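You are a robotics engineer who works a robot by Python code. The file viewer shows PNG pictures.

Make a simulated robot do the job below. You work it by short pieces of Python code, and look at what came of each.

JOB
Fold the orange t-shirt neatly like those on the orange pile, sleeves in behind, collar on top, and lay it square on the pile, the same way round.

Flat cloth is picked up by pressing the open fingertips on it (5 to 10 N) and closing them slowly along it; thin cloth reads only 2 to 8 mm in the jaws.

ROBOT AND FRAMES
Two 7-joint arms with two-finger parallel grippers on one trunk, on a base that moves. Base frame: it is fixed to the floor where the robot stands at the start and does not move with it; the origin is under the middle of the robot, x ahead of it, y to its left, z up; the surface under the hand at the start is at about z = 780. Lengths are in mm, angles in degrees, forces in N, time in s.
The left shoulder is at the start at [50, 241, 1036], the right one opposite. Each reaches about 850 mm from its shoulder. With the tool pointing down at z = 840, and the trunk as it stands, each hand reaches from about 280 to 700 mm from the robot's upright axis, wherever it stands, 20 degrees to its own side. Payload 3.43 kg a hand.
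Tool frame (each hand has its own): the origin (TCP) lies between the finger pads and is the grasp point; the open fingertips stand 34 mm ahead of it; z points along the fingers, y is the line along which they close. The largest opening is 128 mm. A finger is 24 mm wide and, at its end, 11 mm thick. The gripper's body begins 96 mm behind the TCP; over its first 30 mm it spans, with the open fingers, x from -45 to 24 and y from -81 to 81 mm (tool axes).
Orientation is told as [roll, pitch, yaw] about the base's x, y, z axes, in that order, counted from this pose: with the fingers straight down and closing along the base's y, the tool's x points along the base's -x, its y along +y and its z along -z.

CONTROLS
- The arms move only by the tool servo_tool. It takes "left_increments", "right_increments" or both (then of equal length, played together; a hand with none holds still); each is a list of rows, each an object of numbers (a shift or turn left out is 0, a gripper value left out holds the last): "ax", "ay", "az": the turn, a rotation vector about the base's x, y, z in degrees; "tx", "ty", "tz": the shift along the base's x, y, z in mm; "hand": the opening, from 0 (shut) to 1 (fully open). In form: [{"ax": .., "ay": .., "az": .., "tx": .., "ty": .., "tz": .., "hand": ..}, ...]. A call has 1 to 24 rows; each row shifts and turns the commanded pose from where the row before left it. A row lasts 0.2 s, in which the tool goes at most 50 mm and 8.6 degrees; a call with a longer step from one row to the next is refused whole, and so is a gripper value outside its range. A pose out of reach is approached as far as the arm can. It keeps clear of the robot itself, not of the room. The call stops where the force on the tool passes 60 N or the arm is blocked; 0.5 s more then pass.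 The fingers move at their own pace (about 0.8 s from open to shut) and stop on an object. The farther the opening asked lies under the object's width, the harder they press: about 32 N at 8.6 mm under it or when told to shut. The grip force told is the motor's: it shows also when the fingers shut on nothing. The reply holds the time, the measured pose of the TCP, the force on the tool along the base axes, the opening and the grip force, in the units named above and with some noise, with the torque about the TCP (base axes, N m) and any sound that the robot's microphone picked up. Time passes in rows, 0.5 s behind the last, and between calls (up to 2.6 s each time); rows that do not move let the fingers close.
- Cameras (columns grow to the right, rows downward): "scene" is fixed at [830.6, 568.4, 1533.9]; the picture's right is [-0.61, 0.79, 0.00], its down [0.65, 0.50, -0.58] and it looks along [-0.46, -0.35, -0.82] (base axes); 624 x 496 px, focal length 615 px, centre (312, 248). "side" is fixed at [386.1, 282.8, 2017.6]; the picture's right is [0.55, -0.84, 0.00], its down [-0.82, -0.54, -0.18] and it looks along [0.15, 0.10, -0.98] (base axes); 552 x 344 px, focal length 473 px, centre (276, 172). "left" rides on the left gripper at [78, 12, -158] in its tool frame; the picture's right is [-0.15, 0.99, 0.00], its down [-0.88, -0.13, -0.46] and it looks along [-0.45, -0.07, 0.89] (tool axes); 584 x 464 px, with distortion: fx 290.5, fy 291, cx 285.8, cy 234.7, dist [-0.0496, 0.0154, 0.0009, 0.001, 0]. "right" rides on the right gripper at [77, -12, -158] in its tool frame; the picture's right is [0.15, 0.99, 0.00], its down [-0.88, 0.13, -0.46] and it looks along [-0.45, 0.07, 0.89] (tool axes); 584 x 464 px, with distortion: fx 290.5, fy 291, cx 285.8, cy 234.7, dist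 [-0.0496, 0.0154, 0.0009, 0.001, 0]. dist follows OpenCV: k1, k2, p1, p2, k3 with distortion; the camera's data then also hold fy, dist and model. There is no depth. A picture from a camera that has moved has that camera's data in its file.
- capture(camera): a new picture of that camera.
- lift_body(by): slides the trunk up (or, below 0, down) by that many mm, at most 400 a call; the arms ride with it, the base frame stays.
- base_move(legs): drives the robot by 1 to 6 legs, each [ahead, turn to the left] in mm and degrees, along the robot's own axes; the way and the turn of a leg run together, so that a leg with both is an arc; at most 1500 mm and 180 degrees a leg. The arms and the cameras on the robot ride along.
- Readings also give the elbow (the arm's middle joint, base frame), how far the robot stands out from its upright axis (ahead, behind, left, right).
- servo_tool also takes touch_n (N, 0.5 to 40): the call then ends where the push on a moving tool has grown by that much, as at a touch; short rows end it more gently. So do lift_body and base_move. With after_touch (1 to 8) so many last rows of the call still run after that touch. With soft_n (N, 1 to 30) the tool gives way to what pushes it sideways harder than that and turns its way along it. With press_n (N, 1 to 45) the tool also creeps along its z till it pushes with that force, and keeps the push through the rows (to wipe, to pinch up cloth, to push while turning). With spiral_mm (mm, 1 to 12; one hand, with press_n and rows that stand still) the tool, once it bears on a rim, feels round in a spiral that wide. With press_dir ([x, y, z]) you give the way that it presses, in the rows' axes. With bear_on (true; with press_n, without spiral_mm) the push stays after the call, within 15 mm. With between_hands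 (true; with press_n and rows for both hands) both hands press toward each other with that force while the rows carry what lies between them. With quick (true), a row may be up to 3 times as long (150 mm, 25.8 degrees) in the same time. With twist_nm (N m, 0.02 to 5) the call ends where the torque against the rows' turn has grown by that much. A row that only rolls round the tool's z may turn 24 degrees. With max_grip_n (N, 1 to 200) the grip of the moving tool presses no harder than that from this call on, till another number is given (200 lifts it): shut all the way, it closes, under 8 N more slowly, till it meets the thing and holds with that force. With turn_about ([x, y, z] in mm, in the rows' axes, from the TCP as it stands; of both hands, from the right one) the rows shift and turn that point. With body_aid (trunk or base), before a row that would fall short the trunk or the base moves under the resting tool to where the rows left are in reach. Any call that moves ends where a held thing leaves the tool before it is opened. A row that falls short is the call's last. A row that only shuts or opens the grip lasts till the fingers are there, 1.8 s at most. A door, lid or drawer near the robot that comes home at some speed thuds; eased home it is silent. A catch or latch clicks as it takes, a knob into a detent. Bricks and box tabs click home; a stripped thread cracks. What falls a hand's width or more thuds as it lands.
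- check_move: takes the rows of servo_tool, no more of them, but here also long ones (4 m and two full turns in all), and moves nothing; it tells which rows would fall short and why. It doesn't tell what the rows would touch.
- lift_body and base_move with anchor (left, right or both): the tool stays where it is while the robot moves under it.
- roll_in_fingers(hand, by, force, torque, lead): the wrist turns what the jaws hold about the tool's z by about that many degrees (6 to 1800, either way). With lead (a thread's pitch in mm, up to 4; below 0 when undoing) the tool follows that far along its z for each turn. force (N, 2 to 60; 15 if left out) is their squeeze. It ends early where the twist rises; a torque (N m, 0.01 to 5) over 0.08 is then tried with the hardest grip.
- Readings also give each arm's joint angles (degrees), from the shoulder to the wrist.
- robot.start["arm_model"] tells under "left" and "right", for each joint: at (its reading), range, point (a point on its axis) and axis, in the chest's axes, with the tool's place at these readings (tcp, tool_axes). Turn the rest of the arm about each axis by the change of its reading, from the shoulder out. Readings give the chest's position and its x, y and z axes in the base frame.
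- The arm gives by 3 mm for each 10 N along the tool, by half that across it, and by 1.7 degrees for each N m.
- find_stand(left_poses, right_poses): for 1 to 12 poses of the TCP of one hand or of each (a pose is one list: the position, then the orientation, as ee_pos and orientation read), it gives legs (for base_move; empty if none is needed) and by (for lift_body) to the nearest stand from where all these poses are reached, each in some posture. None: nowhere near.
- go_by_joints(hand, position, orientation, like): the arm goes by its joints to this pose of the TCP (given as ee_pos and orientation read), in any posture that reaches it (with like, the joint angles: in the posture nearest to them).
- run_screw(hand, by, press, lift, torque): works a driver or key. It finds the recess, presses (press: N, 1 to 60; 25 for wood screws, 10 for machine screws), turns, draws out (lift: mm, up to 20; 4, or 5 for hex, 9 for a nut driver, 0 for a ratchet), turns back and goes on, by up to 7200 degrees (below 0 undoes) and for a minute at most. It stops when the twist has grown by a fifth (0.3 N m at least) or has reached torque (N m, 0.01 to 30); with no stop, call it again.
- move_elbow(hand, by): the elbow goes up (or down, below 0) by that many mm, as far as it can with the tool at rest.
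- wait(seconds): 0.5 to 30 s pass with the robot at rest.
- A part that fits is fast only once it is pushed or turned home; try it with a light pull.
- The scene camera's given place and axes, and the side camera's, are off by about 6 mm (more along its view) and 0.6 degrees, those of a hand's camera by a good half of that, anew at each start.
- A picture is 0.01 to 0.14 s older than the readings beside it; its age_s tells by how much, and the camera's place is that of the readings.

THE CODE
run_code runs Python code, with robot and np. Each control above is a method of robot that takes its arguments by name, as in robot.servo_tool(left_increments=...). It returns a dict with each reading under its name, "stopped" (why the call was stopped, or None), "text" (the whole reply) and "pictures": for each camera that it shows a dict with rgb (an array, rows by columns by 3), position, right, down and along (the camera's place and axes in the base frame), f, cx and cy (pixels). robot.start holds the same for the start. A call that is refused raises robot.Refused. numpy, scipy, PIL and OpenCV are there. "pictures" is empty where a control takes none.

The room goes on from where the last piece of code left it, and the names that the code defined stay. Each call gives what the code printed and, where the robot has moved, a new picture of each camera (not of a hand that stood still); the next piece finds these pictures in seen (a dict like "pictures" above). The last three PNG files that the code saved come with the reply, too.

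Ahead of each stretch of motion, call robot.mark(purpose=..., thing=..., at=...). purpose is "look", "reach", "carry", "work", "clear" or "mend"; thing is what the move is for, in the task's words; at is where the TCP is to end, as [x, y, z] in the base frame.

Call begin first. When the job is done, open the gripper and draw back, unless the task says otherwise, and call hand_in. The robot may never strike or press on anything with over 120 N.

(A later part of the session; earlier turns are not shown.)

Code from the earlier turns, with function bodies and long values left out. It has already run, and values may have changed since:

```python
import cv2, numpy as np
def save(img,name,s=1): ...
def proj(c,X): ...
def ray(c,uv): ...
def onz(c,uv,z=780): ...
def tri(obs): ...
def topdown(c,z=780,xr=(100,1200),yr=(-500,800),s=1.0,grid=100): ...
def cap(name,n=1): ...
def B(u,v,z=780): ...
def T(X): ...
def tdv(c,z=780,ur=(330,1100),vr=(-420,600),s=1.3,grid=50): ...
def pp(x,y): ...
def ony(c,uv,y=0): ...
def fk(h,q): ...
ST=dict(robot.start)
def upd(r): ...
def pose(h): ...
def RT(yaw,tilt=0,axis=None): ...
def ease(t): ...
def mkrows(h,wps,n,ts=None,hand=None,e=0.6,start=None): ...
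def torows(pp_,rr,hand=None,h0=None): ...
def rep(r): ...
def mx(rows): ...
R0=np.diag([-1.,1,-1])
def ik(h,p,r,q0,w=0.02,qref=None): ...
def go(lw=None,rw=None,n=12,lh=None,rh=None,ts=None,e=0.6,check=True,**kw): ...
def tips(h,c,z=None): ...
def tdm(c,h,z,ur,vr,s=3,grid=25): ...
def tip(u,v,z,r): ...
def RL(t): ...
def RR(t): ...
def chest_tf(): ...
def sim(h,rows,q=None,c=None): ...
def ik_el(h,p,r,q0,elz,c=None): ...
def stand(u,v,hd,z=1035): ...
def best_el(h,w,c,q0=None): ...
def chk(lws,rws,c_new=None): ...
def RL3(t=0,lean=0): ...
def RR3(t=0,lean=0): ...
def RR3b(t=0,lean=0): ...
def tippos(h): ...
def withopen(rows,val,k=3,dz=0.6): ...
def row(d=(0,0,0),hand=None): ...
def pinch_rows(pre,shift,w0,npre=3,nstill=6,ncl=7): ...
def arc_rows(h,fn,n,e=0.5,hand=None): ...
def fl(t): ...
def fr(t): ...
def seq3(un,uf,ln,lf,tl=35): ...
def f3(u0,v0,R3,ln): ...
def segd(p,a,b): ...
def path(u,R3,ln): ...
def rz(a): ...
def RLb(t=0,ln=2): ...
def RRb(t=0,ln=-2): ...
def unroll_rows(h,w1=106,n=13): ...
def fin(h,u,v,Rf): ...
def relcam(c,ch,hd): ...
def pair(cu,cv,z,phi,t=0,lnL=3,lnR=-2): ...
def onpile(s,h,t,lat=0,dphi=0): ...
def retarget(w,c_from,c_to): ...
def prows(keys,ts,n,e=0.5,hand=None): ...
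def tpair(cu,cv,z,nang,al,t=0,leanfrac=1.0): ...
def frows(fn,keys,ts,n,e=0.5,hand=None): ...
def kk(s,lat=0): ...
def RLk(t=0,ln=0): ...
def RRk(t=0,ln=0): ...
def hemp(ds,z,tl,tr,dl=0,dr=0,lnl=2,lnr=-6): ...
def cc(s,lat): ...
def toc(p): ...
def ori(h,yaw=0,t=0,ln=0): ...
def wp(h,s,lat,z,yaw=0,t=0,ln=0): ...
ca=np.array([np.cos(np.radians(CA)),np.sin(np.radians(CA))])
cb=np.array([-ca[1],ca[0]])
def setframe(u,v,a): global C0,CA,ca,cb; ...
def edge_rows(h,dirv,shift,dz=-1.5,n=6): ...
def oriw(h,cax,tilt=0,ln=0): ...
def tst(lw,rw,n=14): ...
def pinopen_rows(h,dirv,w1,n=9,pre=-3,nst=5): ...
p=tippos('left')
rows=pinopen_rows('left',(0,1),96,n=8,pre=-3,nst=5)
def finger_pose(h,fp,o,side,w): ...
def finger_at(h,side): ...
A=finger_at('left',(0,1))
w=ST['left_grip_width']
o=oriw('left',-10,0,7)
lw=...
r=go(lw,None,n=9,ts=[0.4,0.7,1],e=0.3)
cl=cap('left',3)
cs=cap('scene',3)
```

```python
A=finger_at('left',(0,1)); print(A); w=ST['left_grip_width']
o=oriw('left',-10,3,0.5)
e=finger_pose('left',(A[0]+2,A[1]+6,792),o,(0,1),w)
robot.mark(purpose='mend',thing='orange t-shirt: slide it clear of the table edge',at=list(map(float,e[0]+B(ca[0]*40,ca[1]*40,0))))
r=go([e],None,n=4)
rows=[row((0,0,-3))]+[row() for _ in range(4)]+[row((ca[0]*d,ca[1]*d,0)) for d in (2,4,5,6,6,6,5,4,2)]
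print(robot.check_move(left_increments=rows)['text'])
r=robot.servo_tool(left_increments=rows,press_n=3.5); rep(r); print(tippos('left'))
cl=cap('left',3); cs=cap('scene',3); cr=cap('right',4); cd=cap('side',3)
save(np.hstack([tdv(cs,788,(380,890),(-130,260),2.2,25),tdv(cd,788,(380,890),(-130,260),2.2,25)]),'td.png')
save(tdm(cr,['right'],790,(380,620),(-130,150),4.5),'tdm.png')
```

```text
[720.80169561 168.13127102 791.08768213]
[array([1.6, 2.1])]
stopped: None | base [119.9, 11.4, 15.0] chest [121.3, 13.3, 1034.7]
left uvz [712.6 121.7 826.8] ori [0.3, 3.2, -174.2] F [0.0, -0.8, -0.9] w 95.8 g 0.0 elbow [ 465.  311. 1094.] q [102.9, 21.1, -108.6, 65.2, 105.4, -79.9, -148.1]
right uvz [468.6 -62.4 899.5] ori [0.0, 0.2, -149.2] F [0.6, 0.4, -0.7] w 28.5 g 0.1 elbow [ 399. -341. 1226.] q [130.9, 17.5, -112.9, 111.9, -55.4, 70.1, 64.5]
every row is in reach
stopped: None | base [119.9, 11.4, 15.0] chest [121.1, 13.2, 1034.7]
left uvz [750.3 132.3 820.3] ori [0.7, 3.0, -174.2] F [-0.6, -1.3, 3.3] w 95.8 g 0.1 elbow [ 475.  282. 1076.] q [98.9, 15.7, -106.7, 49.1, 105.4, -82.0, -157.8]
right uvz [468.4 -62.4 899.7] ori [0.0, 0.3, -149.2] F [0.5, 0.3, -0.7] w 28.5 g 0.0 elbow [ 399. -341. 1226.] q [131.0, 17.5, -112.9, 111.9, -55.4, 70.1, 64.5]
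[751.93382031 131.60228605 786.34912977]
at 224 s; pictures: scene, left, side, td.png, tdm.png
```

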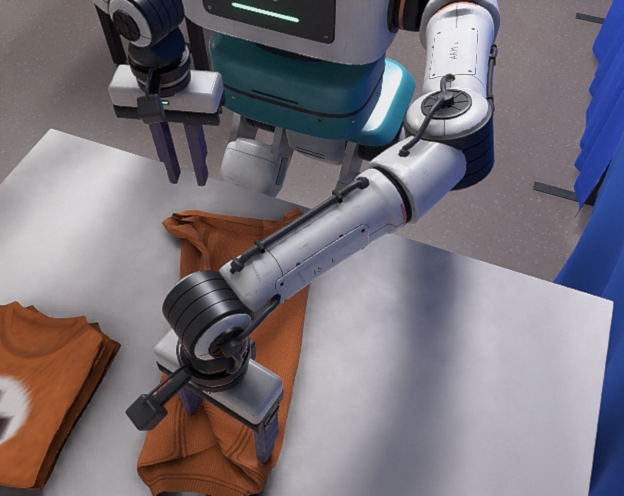

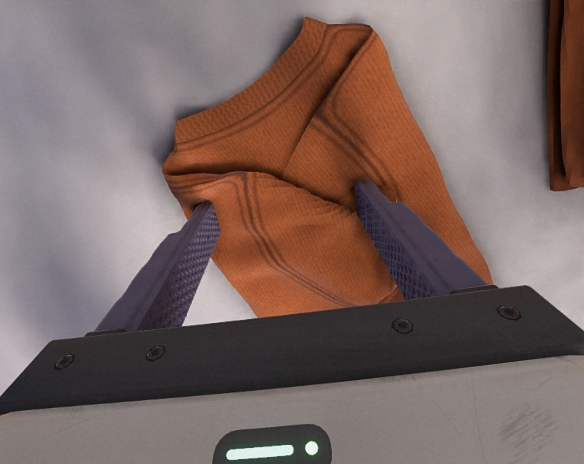

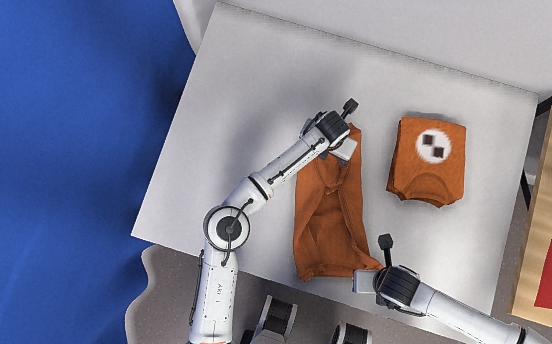

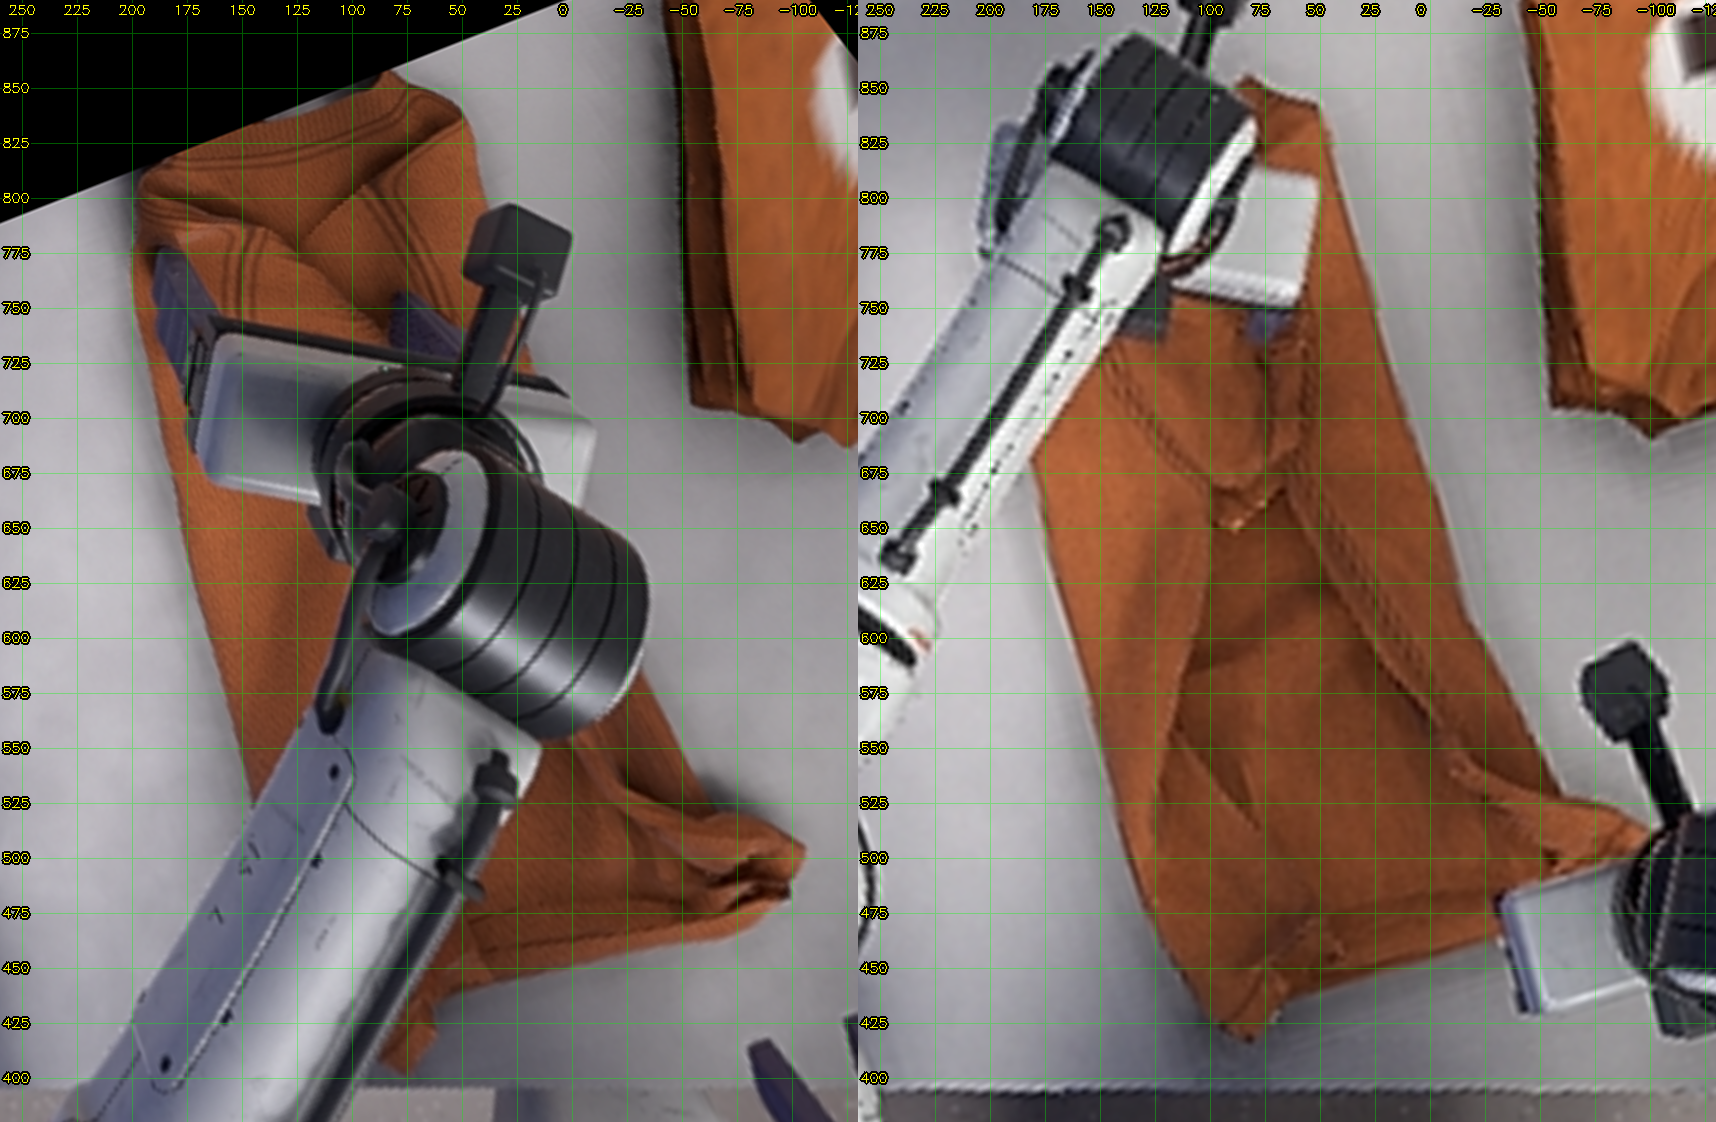

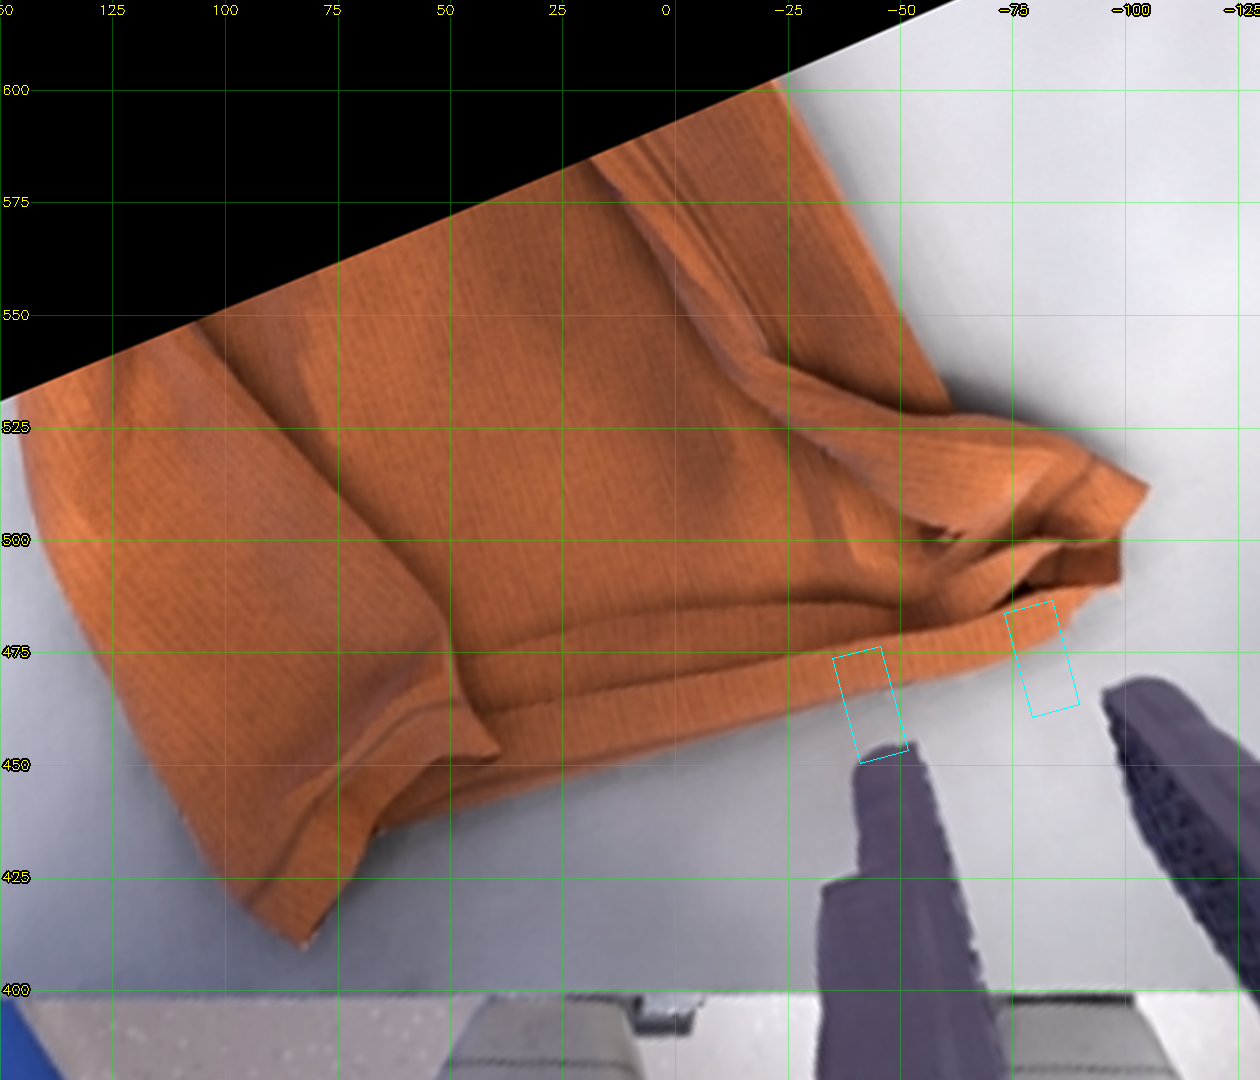

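```python
setframe(844,131,15); o=oriw('right',15)
robot.mark(purpose='mend',thing='orange t-shirt: stroke the hem flat',at=list(map(float,tip(*cc(-455,-62),789,o)[0])))
r=go(None,[tip(*cc(-345,-68),842,o),tip(*cc(-322,-60),812,o),tip(*cc(-330,-60),789.5,o)],n=8,rh=48/128)
r=go(None,[tip(*cc(-395,-62),788.5,o),tip(*cc(-452,-62),788.5,o),tip(*cc(-460,-62),815,o),tip(*cc(-440,-70),862,o)],n=18,ts=[0.36,0.7,0.83,1],e=0.2)
cr=cap('right',4); cs=cap('scene',3); cd=cap('side',3)
save(np.hstack([tdm(cr,['right'],790,(380,620),(-130,150),3.2),tdv(cs,790,(380,620),(-130,150),3.2,25)]),'tdm.png')
```

```text
[array([22.1,  0.1])]
stopped: None | base [119.9, 11.4, 15.0] chest [121.0, 13.2, 1034.7]
left uvz [750.2 132.4 820.3] ori [0.7, 3.1, -174.2] F [-0.6, -1.4, 3.2] w 95.8 g 0.0 elbow [ 475.  282. 1076.] q [98.9, 15.7, -106.7, 49.2, 105.4, -81.9, -157.7]
right uvz [540.6 -12.2 823.7] ori [0.1, 0.1, -149.2] F [0.5, 1.1, -0.5] w 47.5 g 0.0 elbow [ 447. -276. 1170.] q [117.5, 5.0, -117.6, 92.7, -61.3, 66.6, 59.1]
[array([17.1,  0. ])]
stopped: None | base [119.9, 11.4, 15.0] chest [121.0, 13.2, 1033.9]
left uvz [750.2 132.2 820.3] ori [0.7, 3.1, -174.2] F [-0.7, -1.4, 3.3] w 95.8 g 0.4 elbow [ 475.  282. 1076.] q [99.0, 15.7, -106.7, 49.2, 105.4, -82.0, -157.7]
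right uvz [437.4 -50.6 895.7] ori [0.0, -0.3, -148.7] F [0.7, 0.8, -0.3] w 47.5 g 0.1 elbow [ 398. -332. 1229.] q [131.4, 15.8, -110.4, 115.8, -54.9, 69.0, 69.7]
at 230 s; pictures: scene, right, side, tdm.png
```

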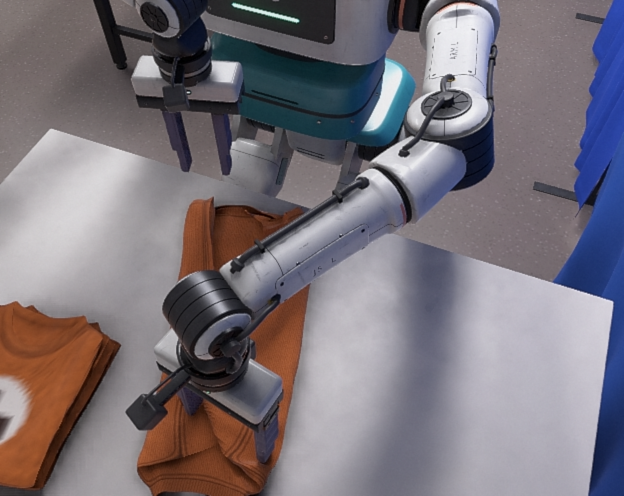

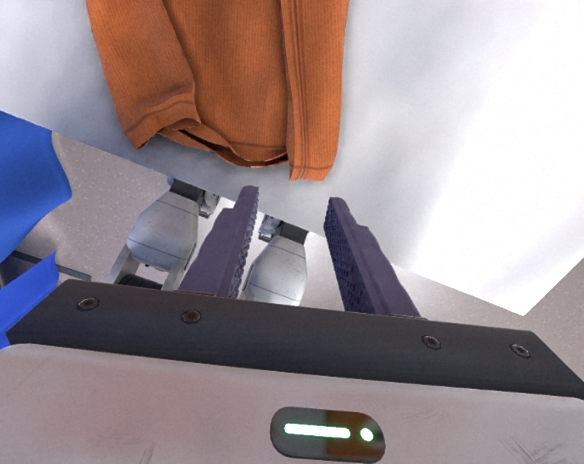

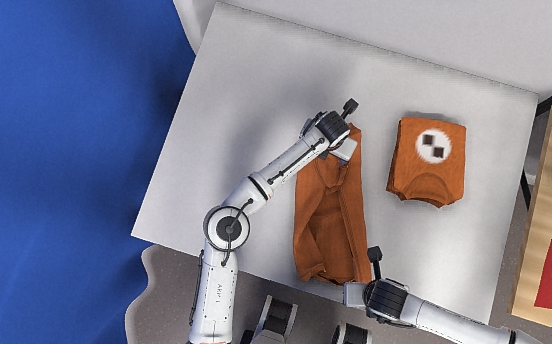

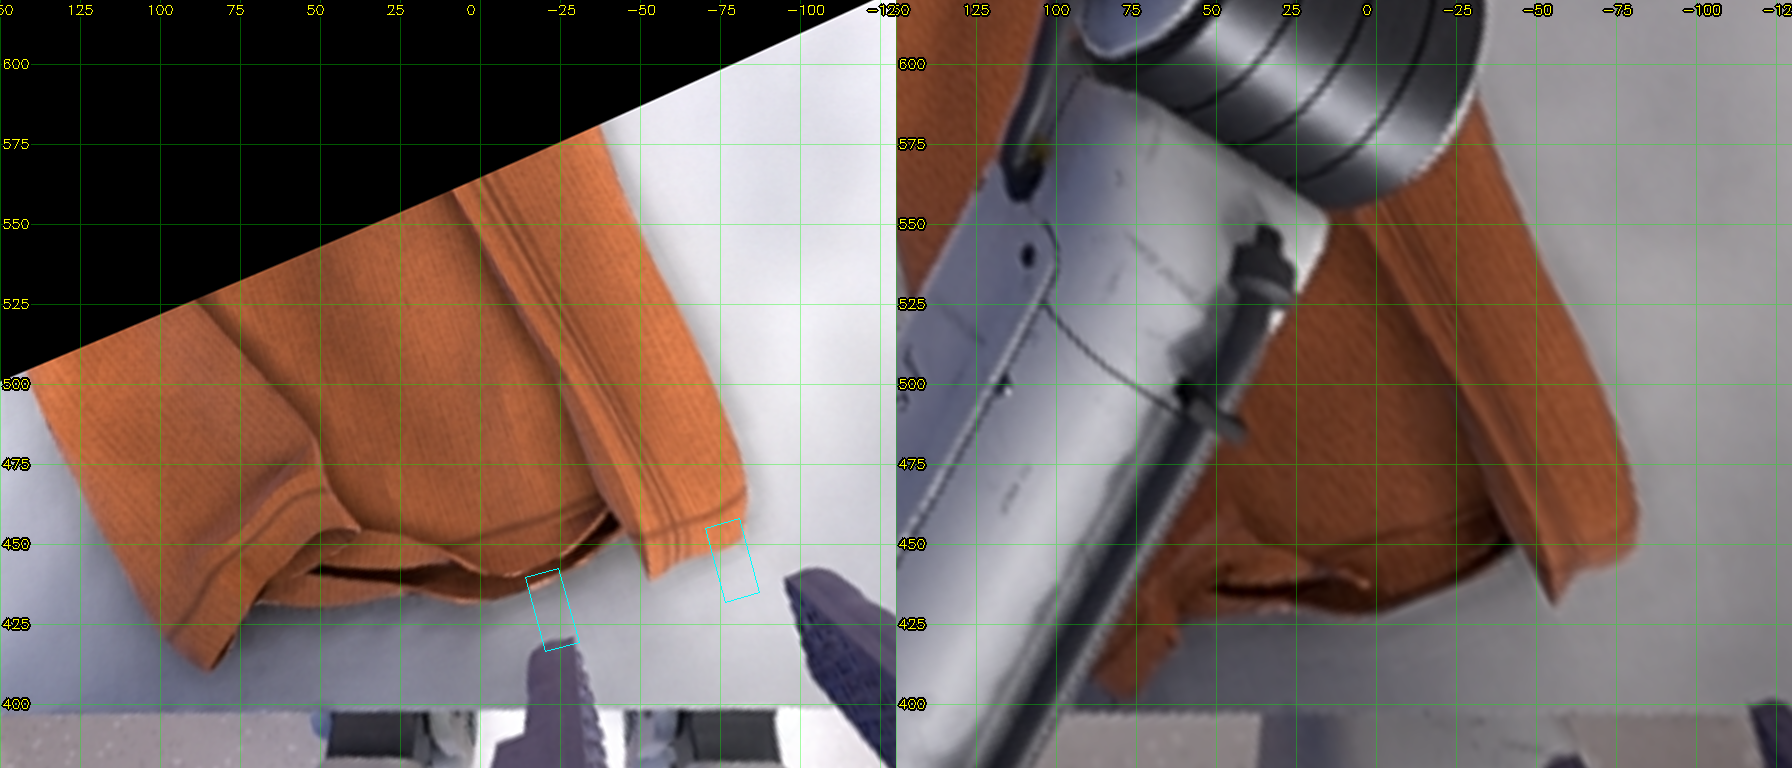

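```python
o=oriw('right',27)
robot.mark(purpose='mend',thing='orange t-shirt: take the right flap near the hem',at=list(map(float,tip(488,-51,788,o)[0])))
r=go(None,[tip(478,-42,830,oriw('right',24)),tip(483,-41,806,o),tip(483,-41,788.5,o)],n=7,rh=35/128)
print(tippos('right'))
cr=cap('right',3)
save(cr['rgb'][0:330,100:450],'r.png',3)
```

```text
[array([15.5,  2.6])]
stopped: None | base [119.9, 11.4, 15.0] chest [121.0, 13.2, 1033.3]
left uvz [750.2 132.2 820.4] ori [0.7, 3.1, -174.2] F [-0.7, -1.5, 3.2] w 95.8 g 0.0 elbow [ 475.  282. 1076.] q [99.1, 15.7, -106.7, 49.2, 105.4, -82.1, -157.7]
right uvz [481.9 -41.  821.9] ori [0.1, 0.1, -137.4] F [0.3, 0.7, 0.3] w 34.6 g 0.1 elbow [ 435. -310. 1184.] q [121.0, 11.4, -116.8, 109.3, -65.0, 63.5, 57.2]
[481.98690002 -41.01754648 787.90010357]
at 232 s; pictures: scene, right, side, r.png
```

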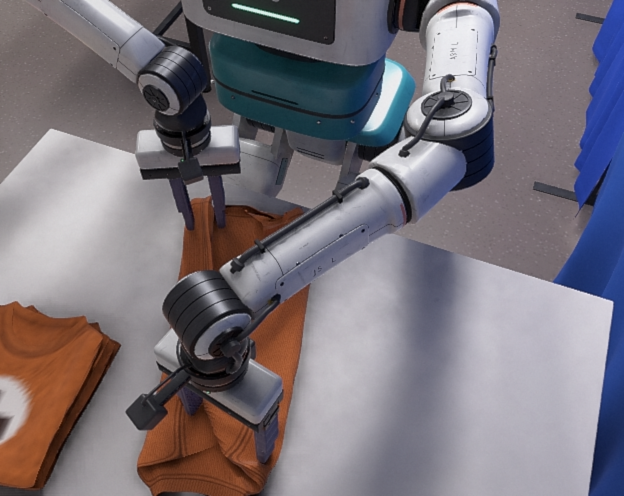

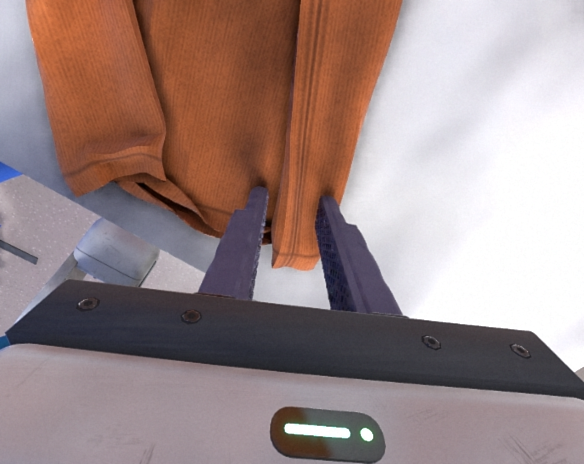

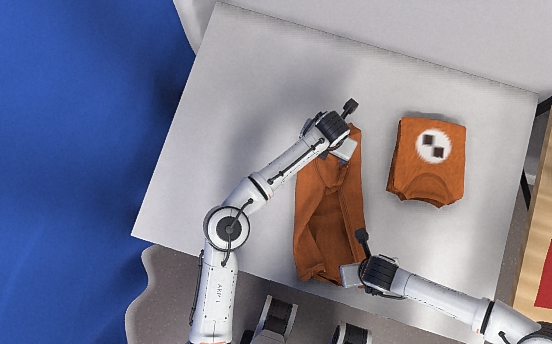

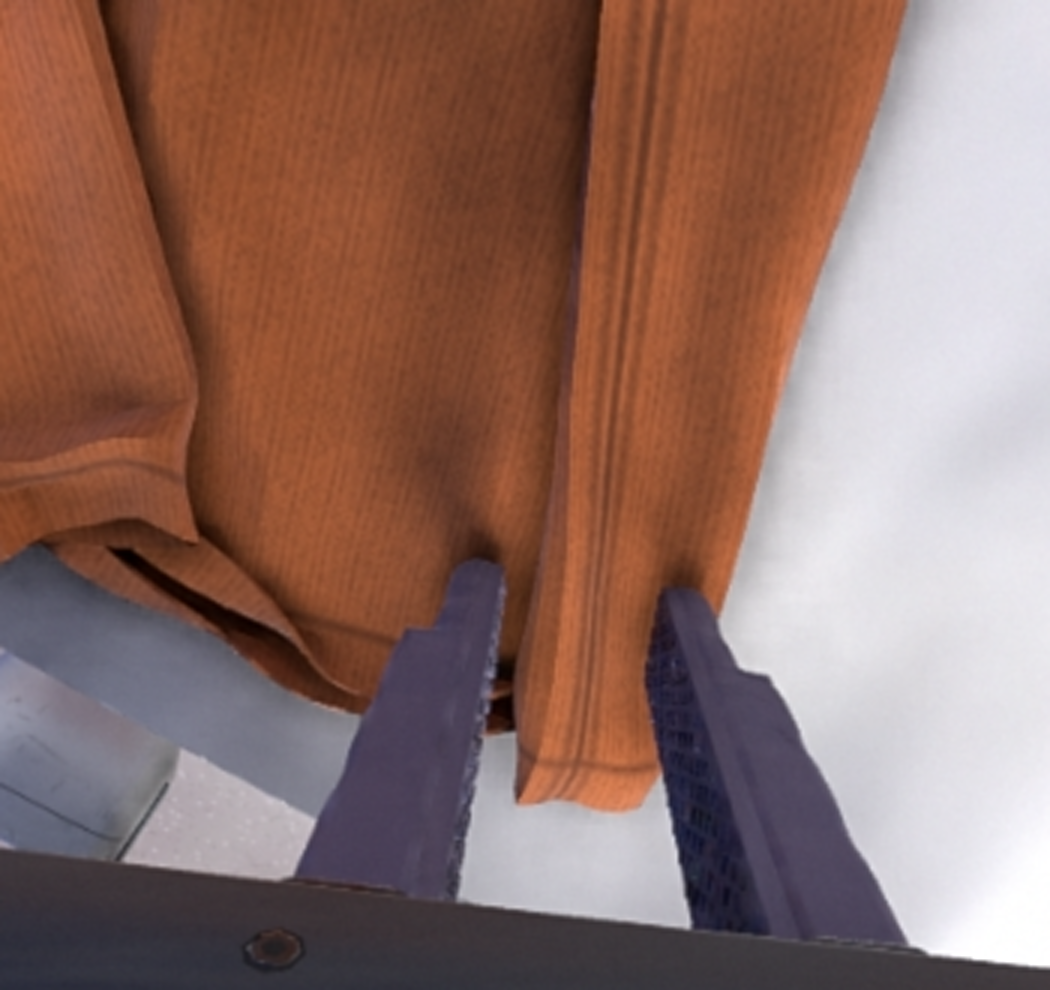

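```python
r=robot.servo_tool(right_increments=edge_rows('right',(0.454,-0.891),13,dz=4)); rep(r); print(tippos('right'),toc(tippos('right')))
c1=cap('right',2)
s0,l0=toc(tippos('right'))
robot.mark(purpose='mend',thing='orange t-shirt: draw the right flap in',at=list(map(float,tip(*cc(s0+4,-36),798,oriw('right',15))[0])))
r=go(None,[tip(*cc(s0+1,l0+4),812,oriw('right',25)),tip(*cc(s0+3,l0+24),826,oriw('right',19)),tip(*cc(s0+4,l0+44),818,oriw('right',15))],n=8)
cr=cap('right',3); cd=cap('side',3)
save(np.hstack([c1['rgb'][0:330,100:450],cr['rgb'][0:330,100:450]]),'r.png',2.4)
save(np.hstack([tdm(cr,['right'],790,(380,620),(-130,150),3.2),tdv(cd,790,(380,620),(-130,150),3.2,25)]),'tdm.png')
```

```text
stopped: None | base [119.9, 11.4, 15.0] chest [121.0, 13.2, 1033.3]
left uvz [750.3 132.3 820.4] ori [0.7, 3.1, -174.2] F [-0.5, -1.4, 3.3] w 95.8 g 0.1 elbow [ 475.  282. 1075.] q [99.1, 15.7, -106.7, 49.2, 105.4, -82.1, -157.7]
right uvz [488.1 -52.5 826.6] ori [0.0, 0.4, -137.5] F [0.5, 1.1, -0.8] w 3.4 g 7.1 elbow [ 431. -321. 1185.] q [121.4, 13.7, -117.1, 109.8, -65.2, 64.1, 55.7]
[488.29609155 -52.41831168 792.60082856] [-391.05574396  -85.10553834]
[array([10.2,  2.3])]
stopped: None | base [119.9, 11.4, 15.0] chest [121.0, 13.1, 1033.4]
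left uvz [750.3 132.1 820.3] ori [0.7, 3.1, -174.2] F [0.2, -0.7, 3.5] w 95.8 g 0.1 elbow [ 475.  282. 1076.] q [99.0, 15.7, -106.7, 49.2, 105.4, -82.0, -157.7]
right uvz [481.3  -9.7 851.4] ori [-0.2, -0.4, -148.8] F [0.4, 0.0, 1.0] w 3.4 g 5.9 elbow [ 428. -282. 1201.] q [124.3, 6.4, -114.7, 103.7, -57.9, 65.7, 66.3]
at 237 s; pictures: scene, right, side, r.png, tdm.png
```

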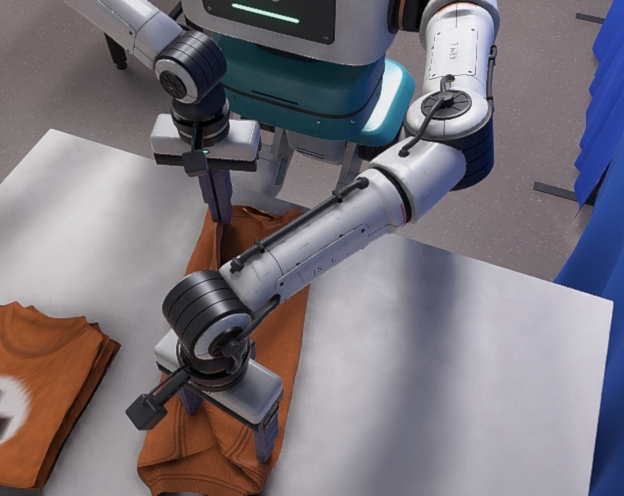

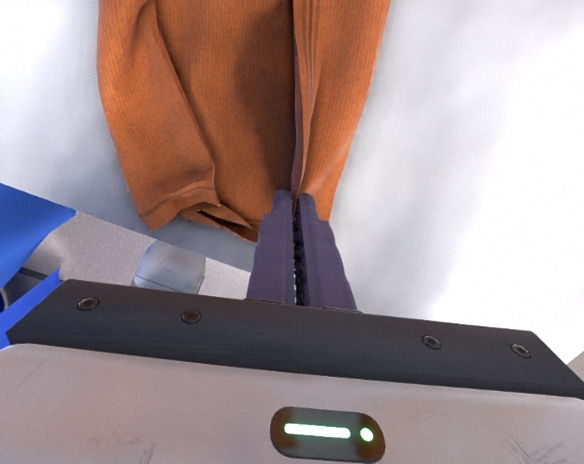

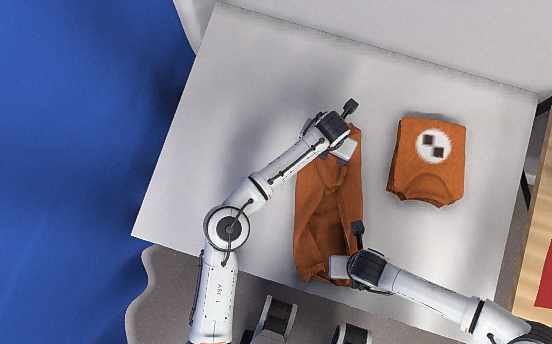

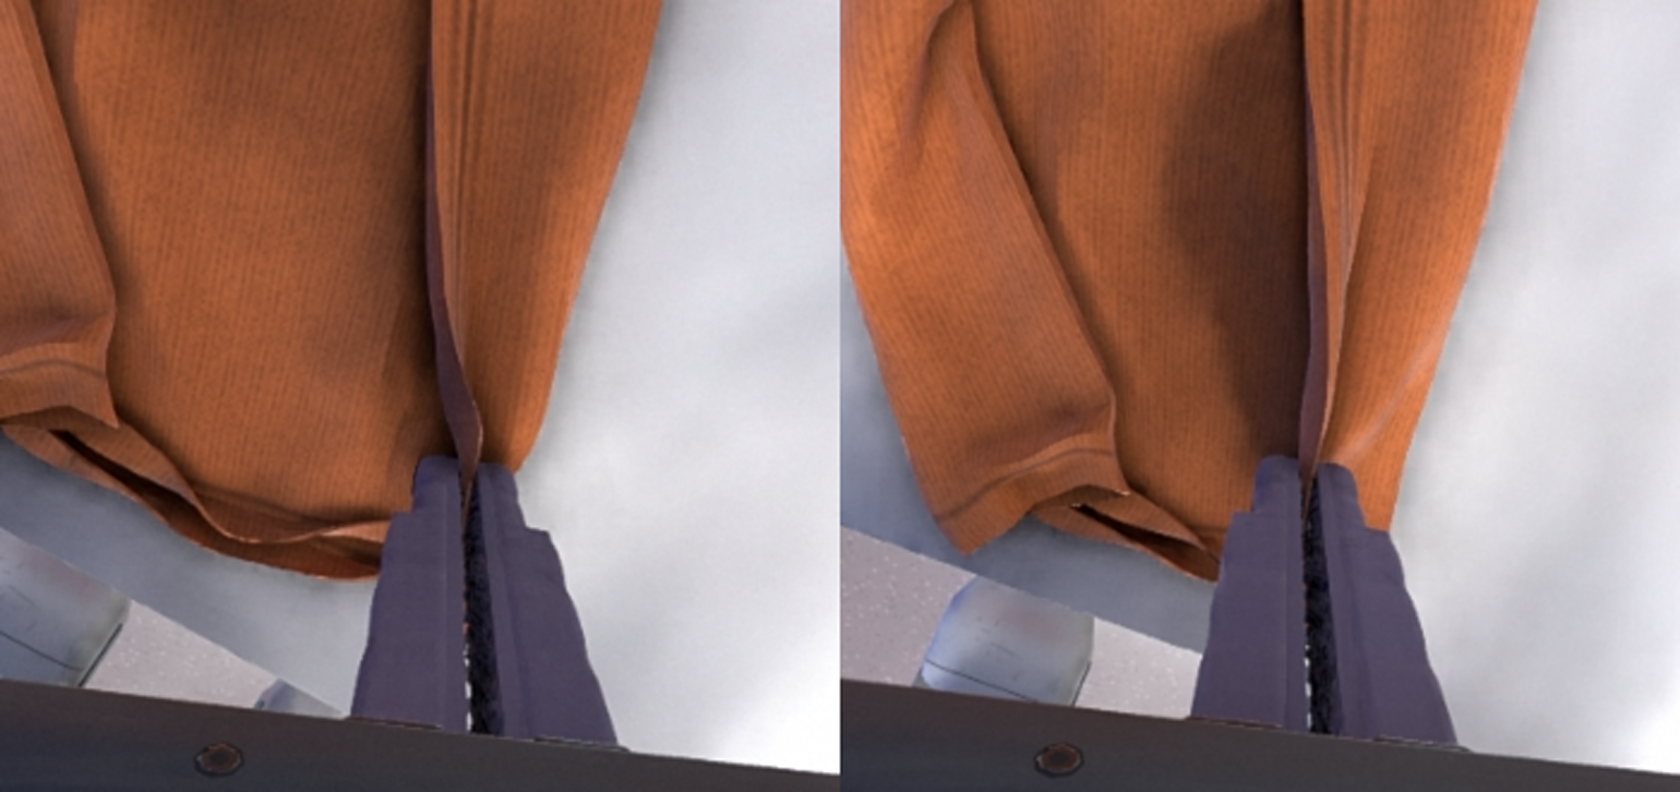

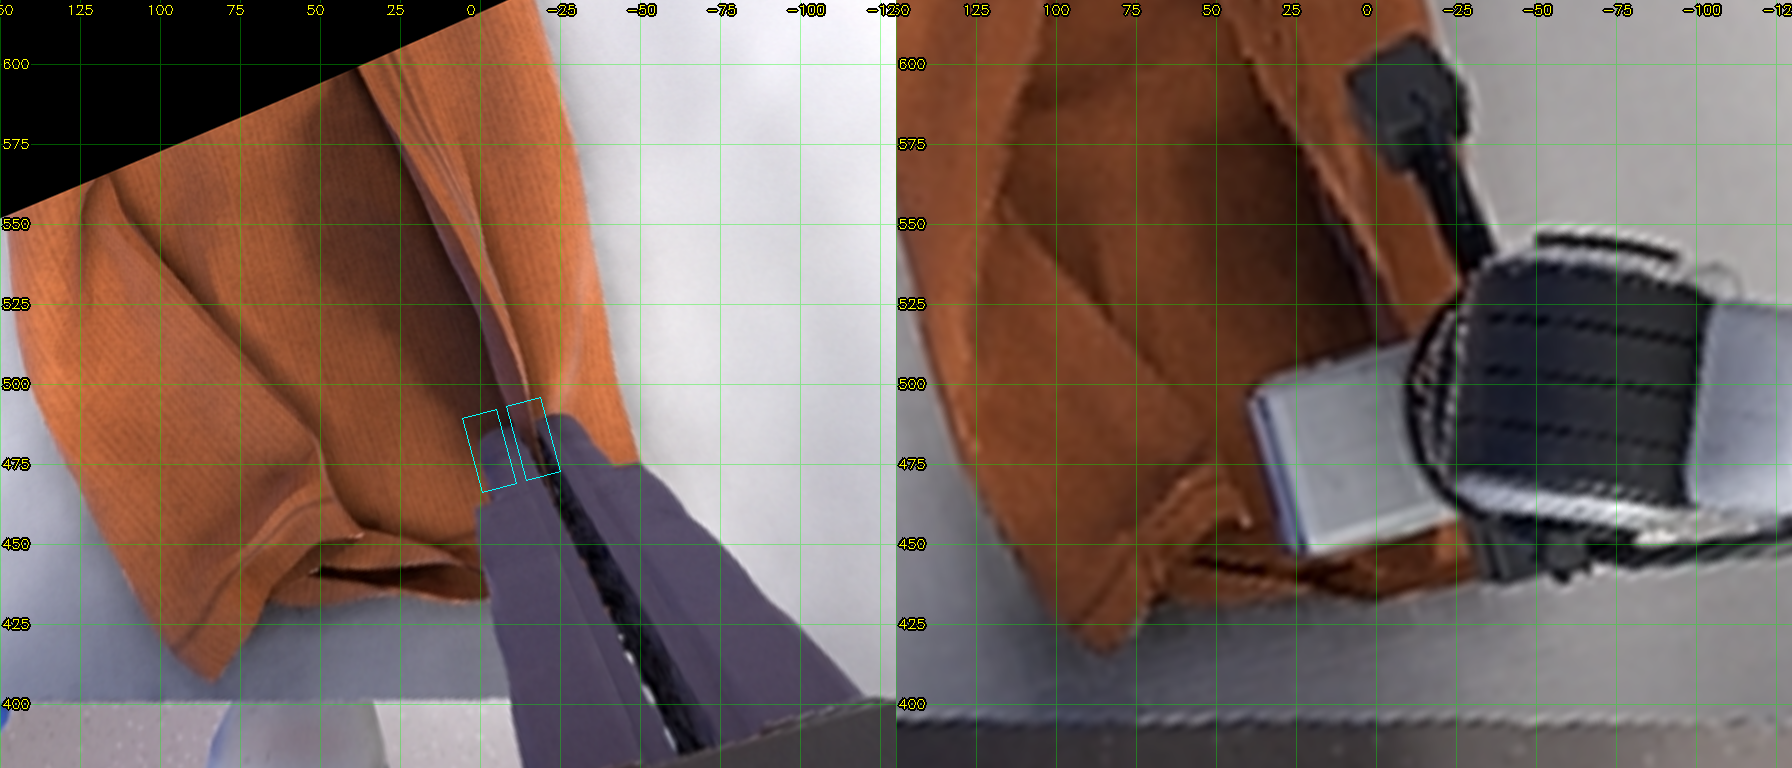

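```python
o=oriw('right',15,0,3)
rows=mkrows('right',[tip(*cc(s0+4,-34),796,o)],4)
d=cb
rows+=[row((d[0]*3,d[1]*3,0),0.12),row((d[0]*5,d[1]*5,0),0.2),row((d[0]*5,d[1]*5,1),0.22),row((d[0]*8,d[1]*8,2)),row((d[0]*8,d[1]*8,3)),row((d[0]*6,d[1]*6,10)),row((d[0]*4,d[1]*4,20)),row((8,2,20)),row((8,2,10))]
print(robot.check_move(right_increments=rows)['text'])
r=robot.servo_tool(right_increments=rows); rep(r)
cr=cap('right',3); cd=cap('side',3); cs=cap('scene',3)
save(np.hstack([tdm(cr,['right'],790,(380,680),(-100,190),3),tdv(cd,790,(380,680),(-100,190),3,25)]),'tdm.png')
```

```text
every row is in reach
stopped: None | base [119.9, 11.4, 15.0] chest [121.1, 13.2, 1033.5]
left uvz [750.3 132.2 820.3] ori [0.7, 3.1, -174.2] F [0.3, -0.9, 3.0] w 95.8 g 0.1 elbow [ 475.  282. 1076.] q [99.1, 15.7, -106.7, 49.2, 105.4, -82.0, -157.7]
right uvz [484.7  41.6 896.3] ori [3.1, -0.1, -149.2] F [0.1, -0.1, -1.3] w 28.5 g 0.0 elbow [ 420. -229. 1211.] q [126.2, -3.2, -109.0, 90.7, -53.2, 75.3, 66.2]
at 240 s; pictures: scene, right, side, tdm.png
```

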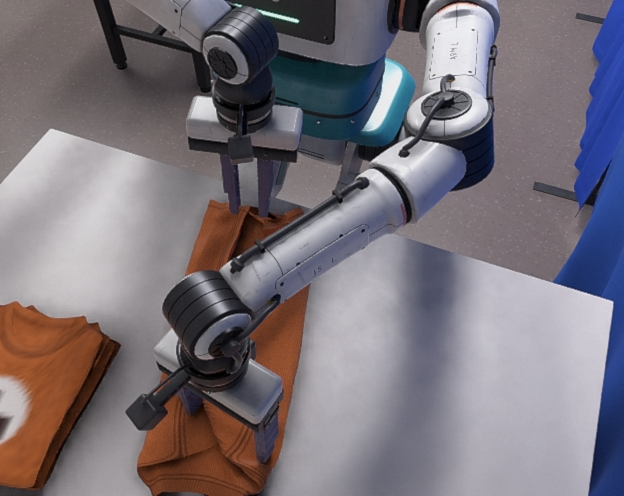

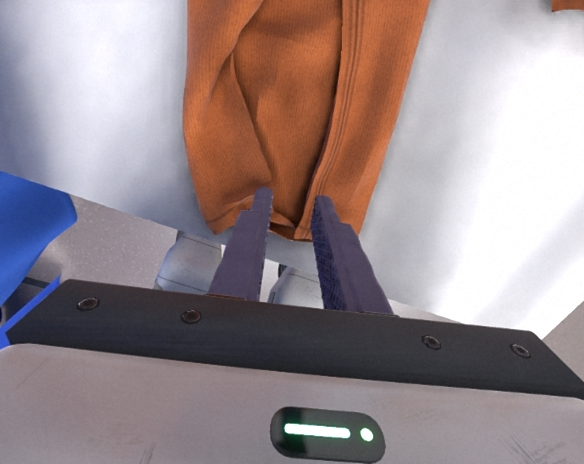

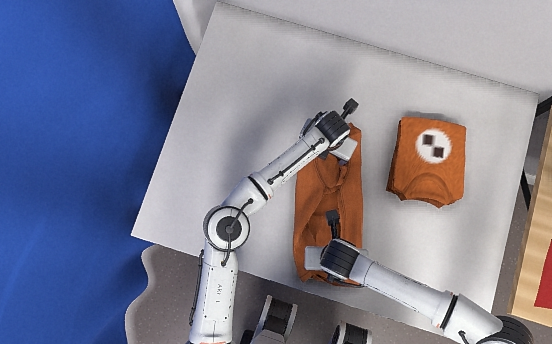

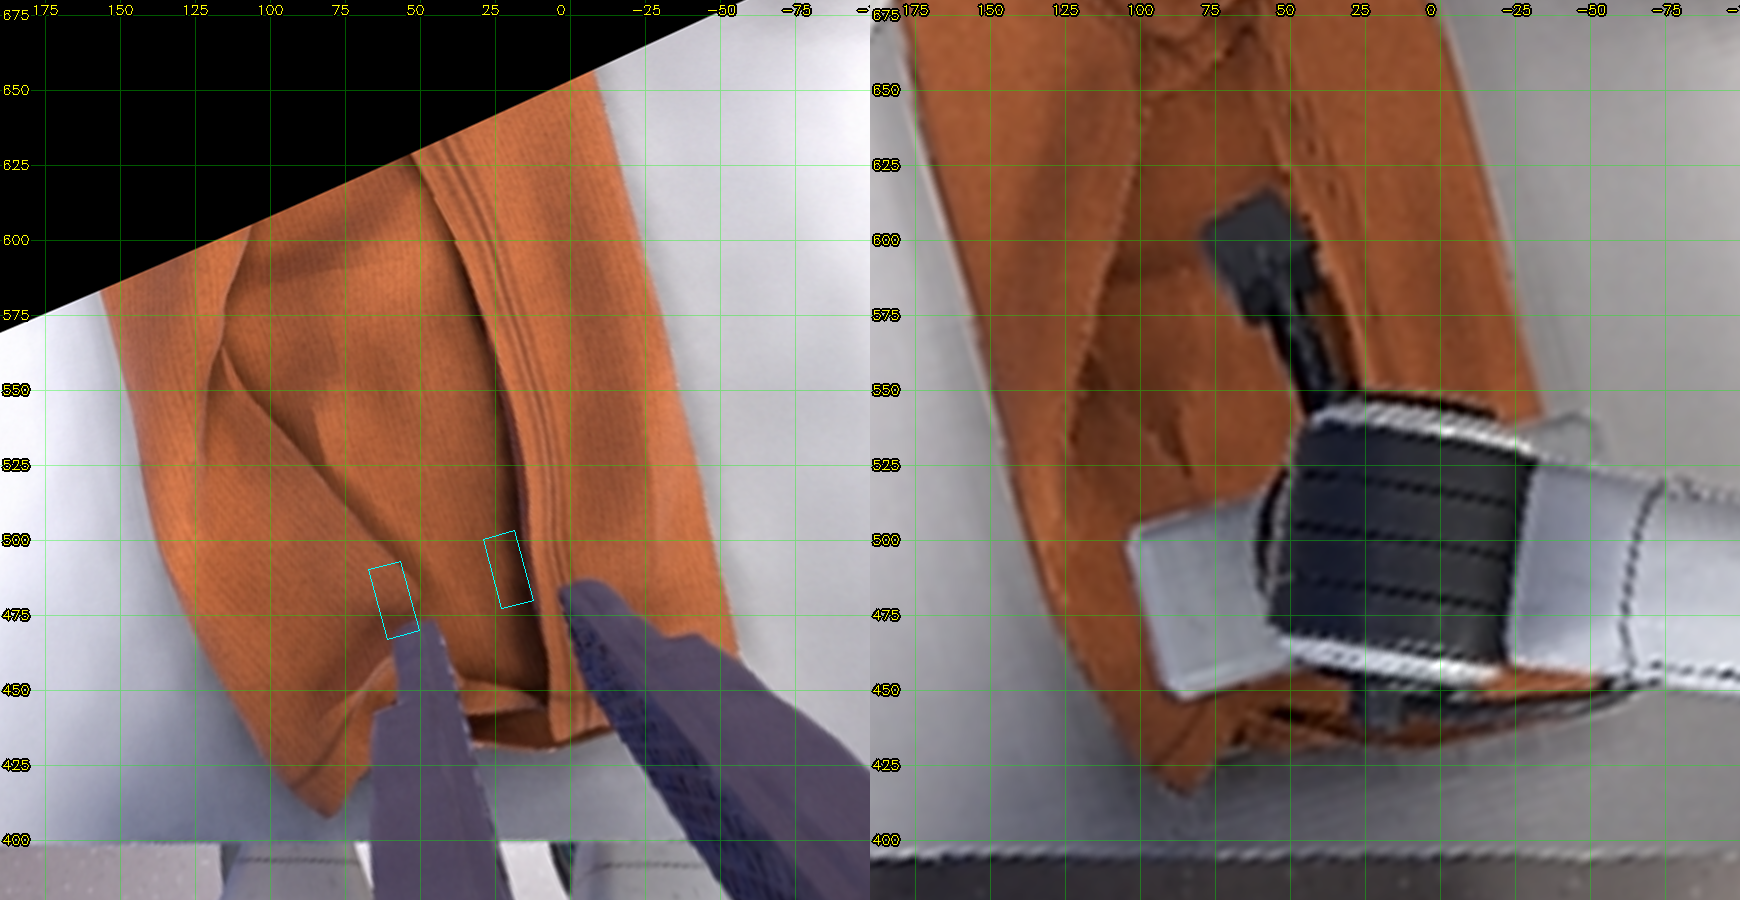

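```python
o=oriw('right',15)
robot.mark(purpose='mend',thing='orange t-shirt: stroke the left flap and hem flat',at=list(map(float,tip(*cc(-462,22),789,o)[0])))
r=go(None,[tip(*cc(-340,18),830,o),tip(*cc(-335,24),805,o),tip(*cc(-345,24),789.5,o)],n=6,rh=32/128)
r=go(None,[tip(*cc(-405,23),789,o),tip(*cc(-458,22),789,o),tip(*cc(-466,20),815,o),tip(*cc(-440,-20),868,o)],n=18,ts=[0.36,0.7,0.82,1],e=0.2)
cr=cap('right',3); cd=cap('side',3); cs=cap('scene',3)
save(np.hstack([tdm(cr,['right'],790,(380,680),(-100,190),3),tdv(cd,790,(380,680),(-100,190),3,25)]),'tdm.png')
```

```text
[array([20.3,  1.2])]
stopped: None | base [119.9, 11.3, 15.0] chest [121.1, 13.1, 1033.5]
left uvz [750.3 132.2 820.4] ori [0.7, 3.1, -174.2] F [0.1, -0.9, 2.9] w 95.8 g 0.0 elbow [ 475.  282. 1076.] q [99.1, 15.7, -106.7, 49.2, 105.4, -82.0, -157.7]
right uvz [504.1  65.2 822.8] ori [0.1, 0.4, -149.2] F [-1.0, 1.9, 0.2] w 32.3 g 0.0 elbow [ 442. -208. 1167.] q [117.5, -7.3, -114.2, 87.1, -59.0, 66.8, 66.2]
[array([24.2,  0.1])]
stopped: None | base [119.9, 11.4, 15.0] chest [121.0, 13.3, 1034.0]
left uvz [750.4 132.5 820.4] ori [0.7, 3.1, -174.2] F [0.8, -1.1, 3.5] w 95.8 g 0.7 elbow [ 475.  282. 1076.] q [99.0, 15.7, -106.7, 49.2, 105.4, -82.0, -157.7]
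right uvz [423.9  -2.6 902.3] ori [0.0, 0.0, -149.1] F [-1.1, 0.2, -0.7] w 32.3 g 0.1 elbow [ 405. -288. 1232.] q [130.9, 7.6, -106.5, 110.6, -53.1, 69.4, 74.3]
at 246 s; pictures: scene, right, side, tdm.png
```

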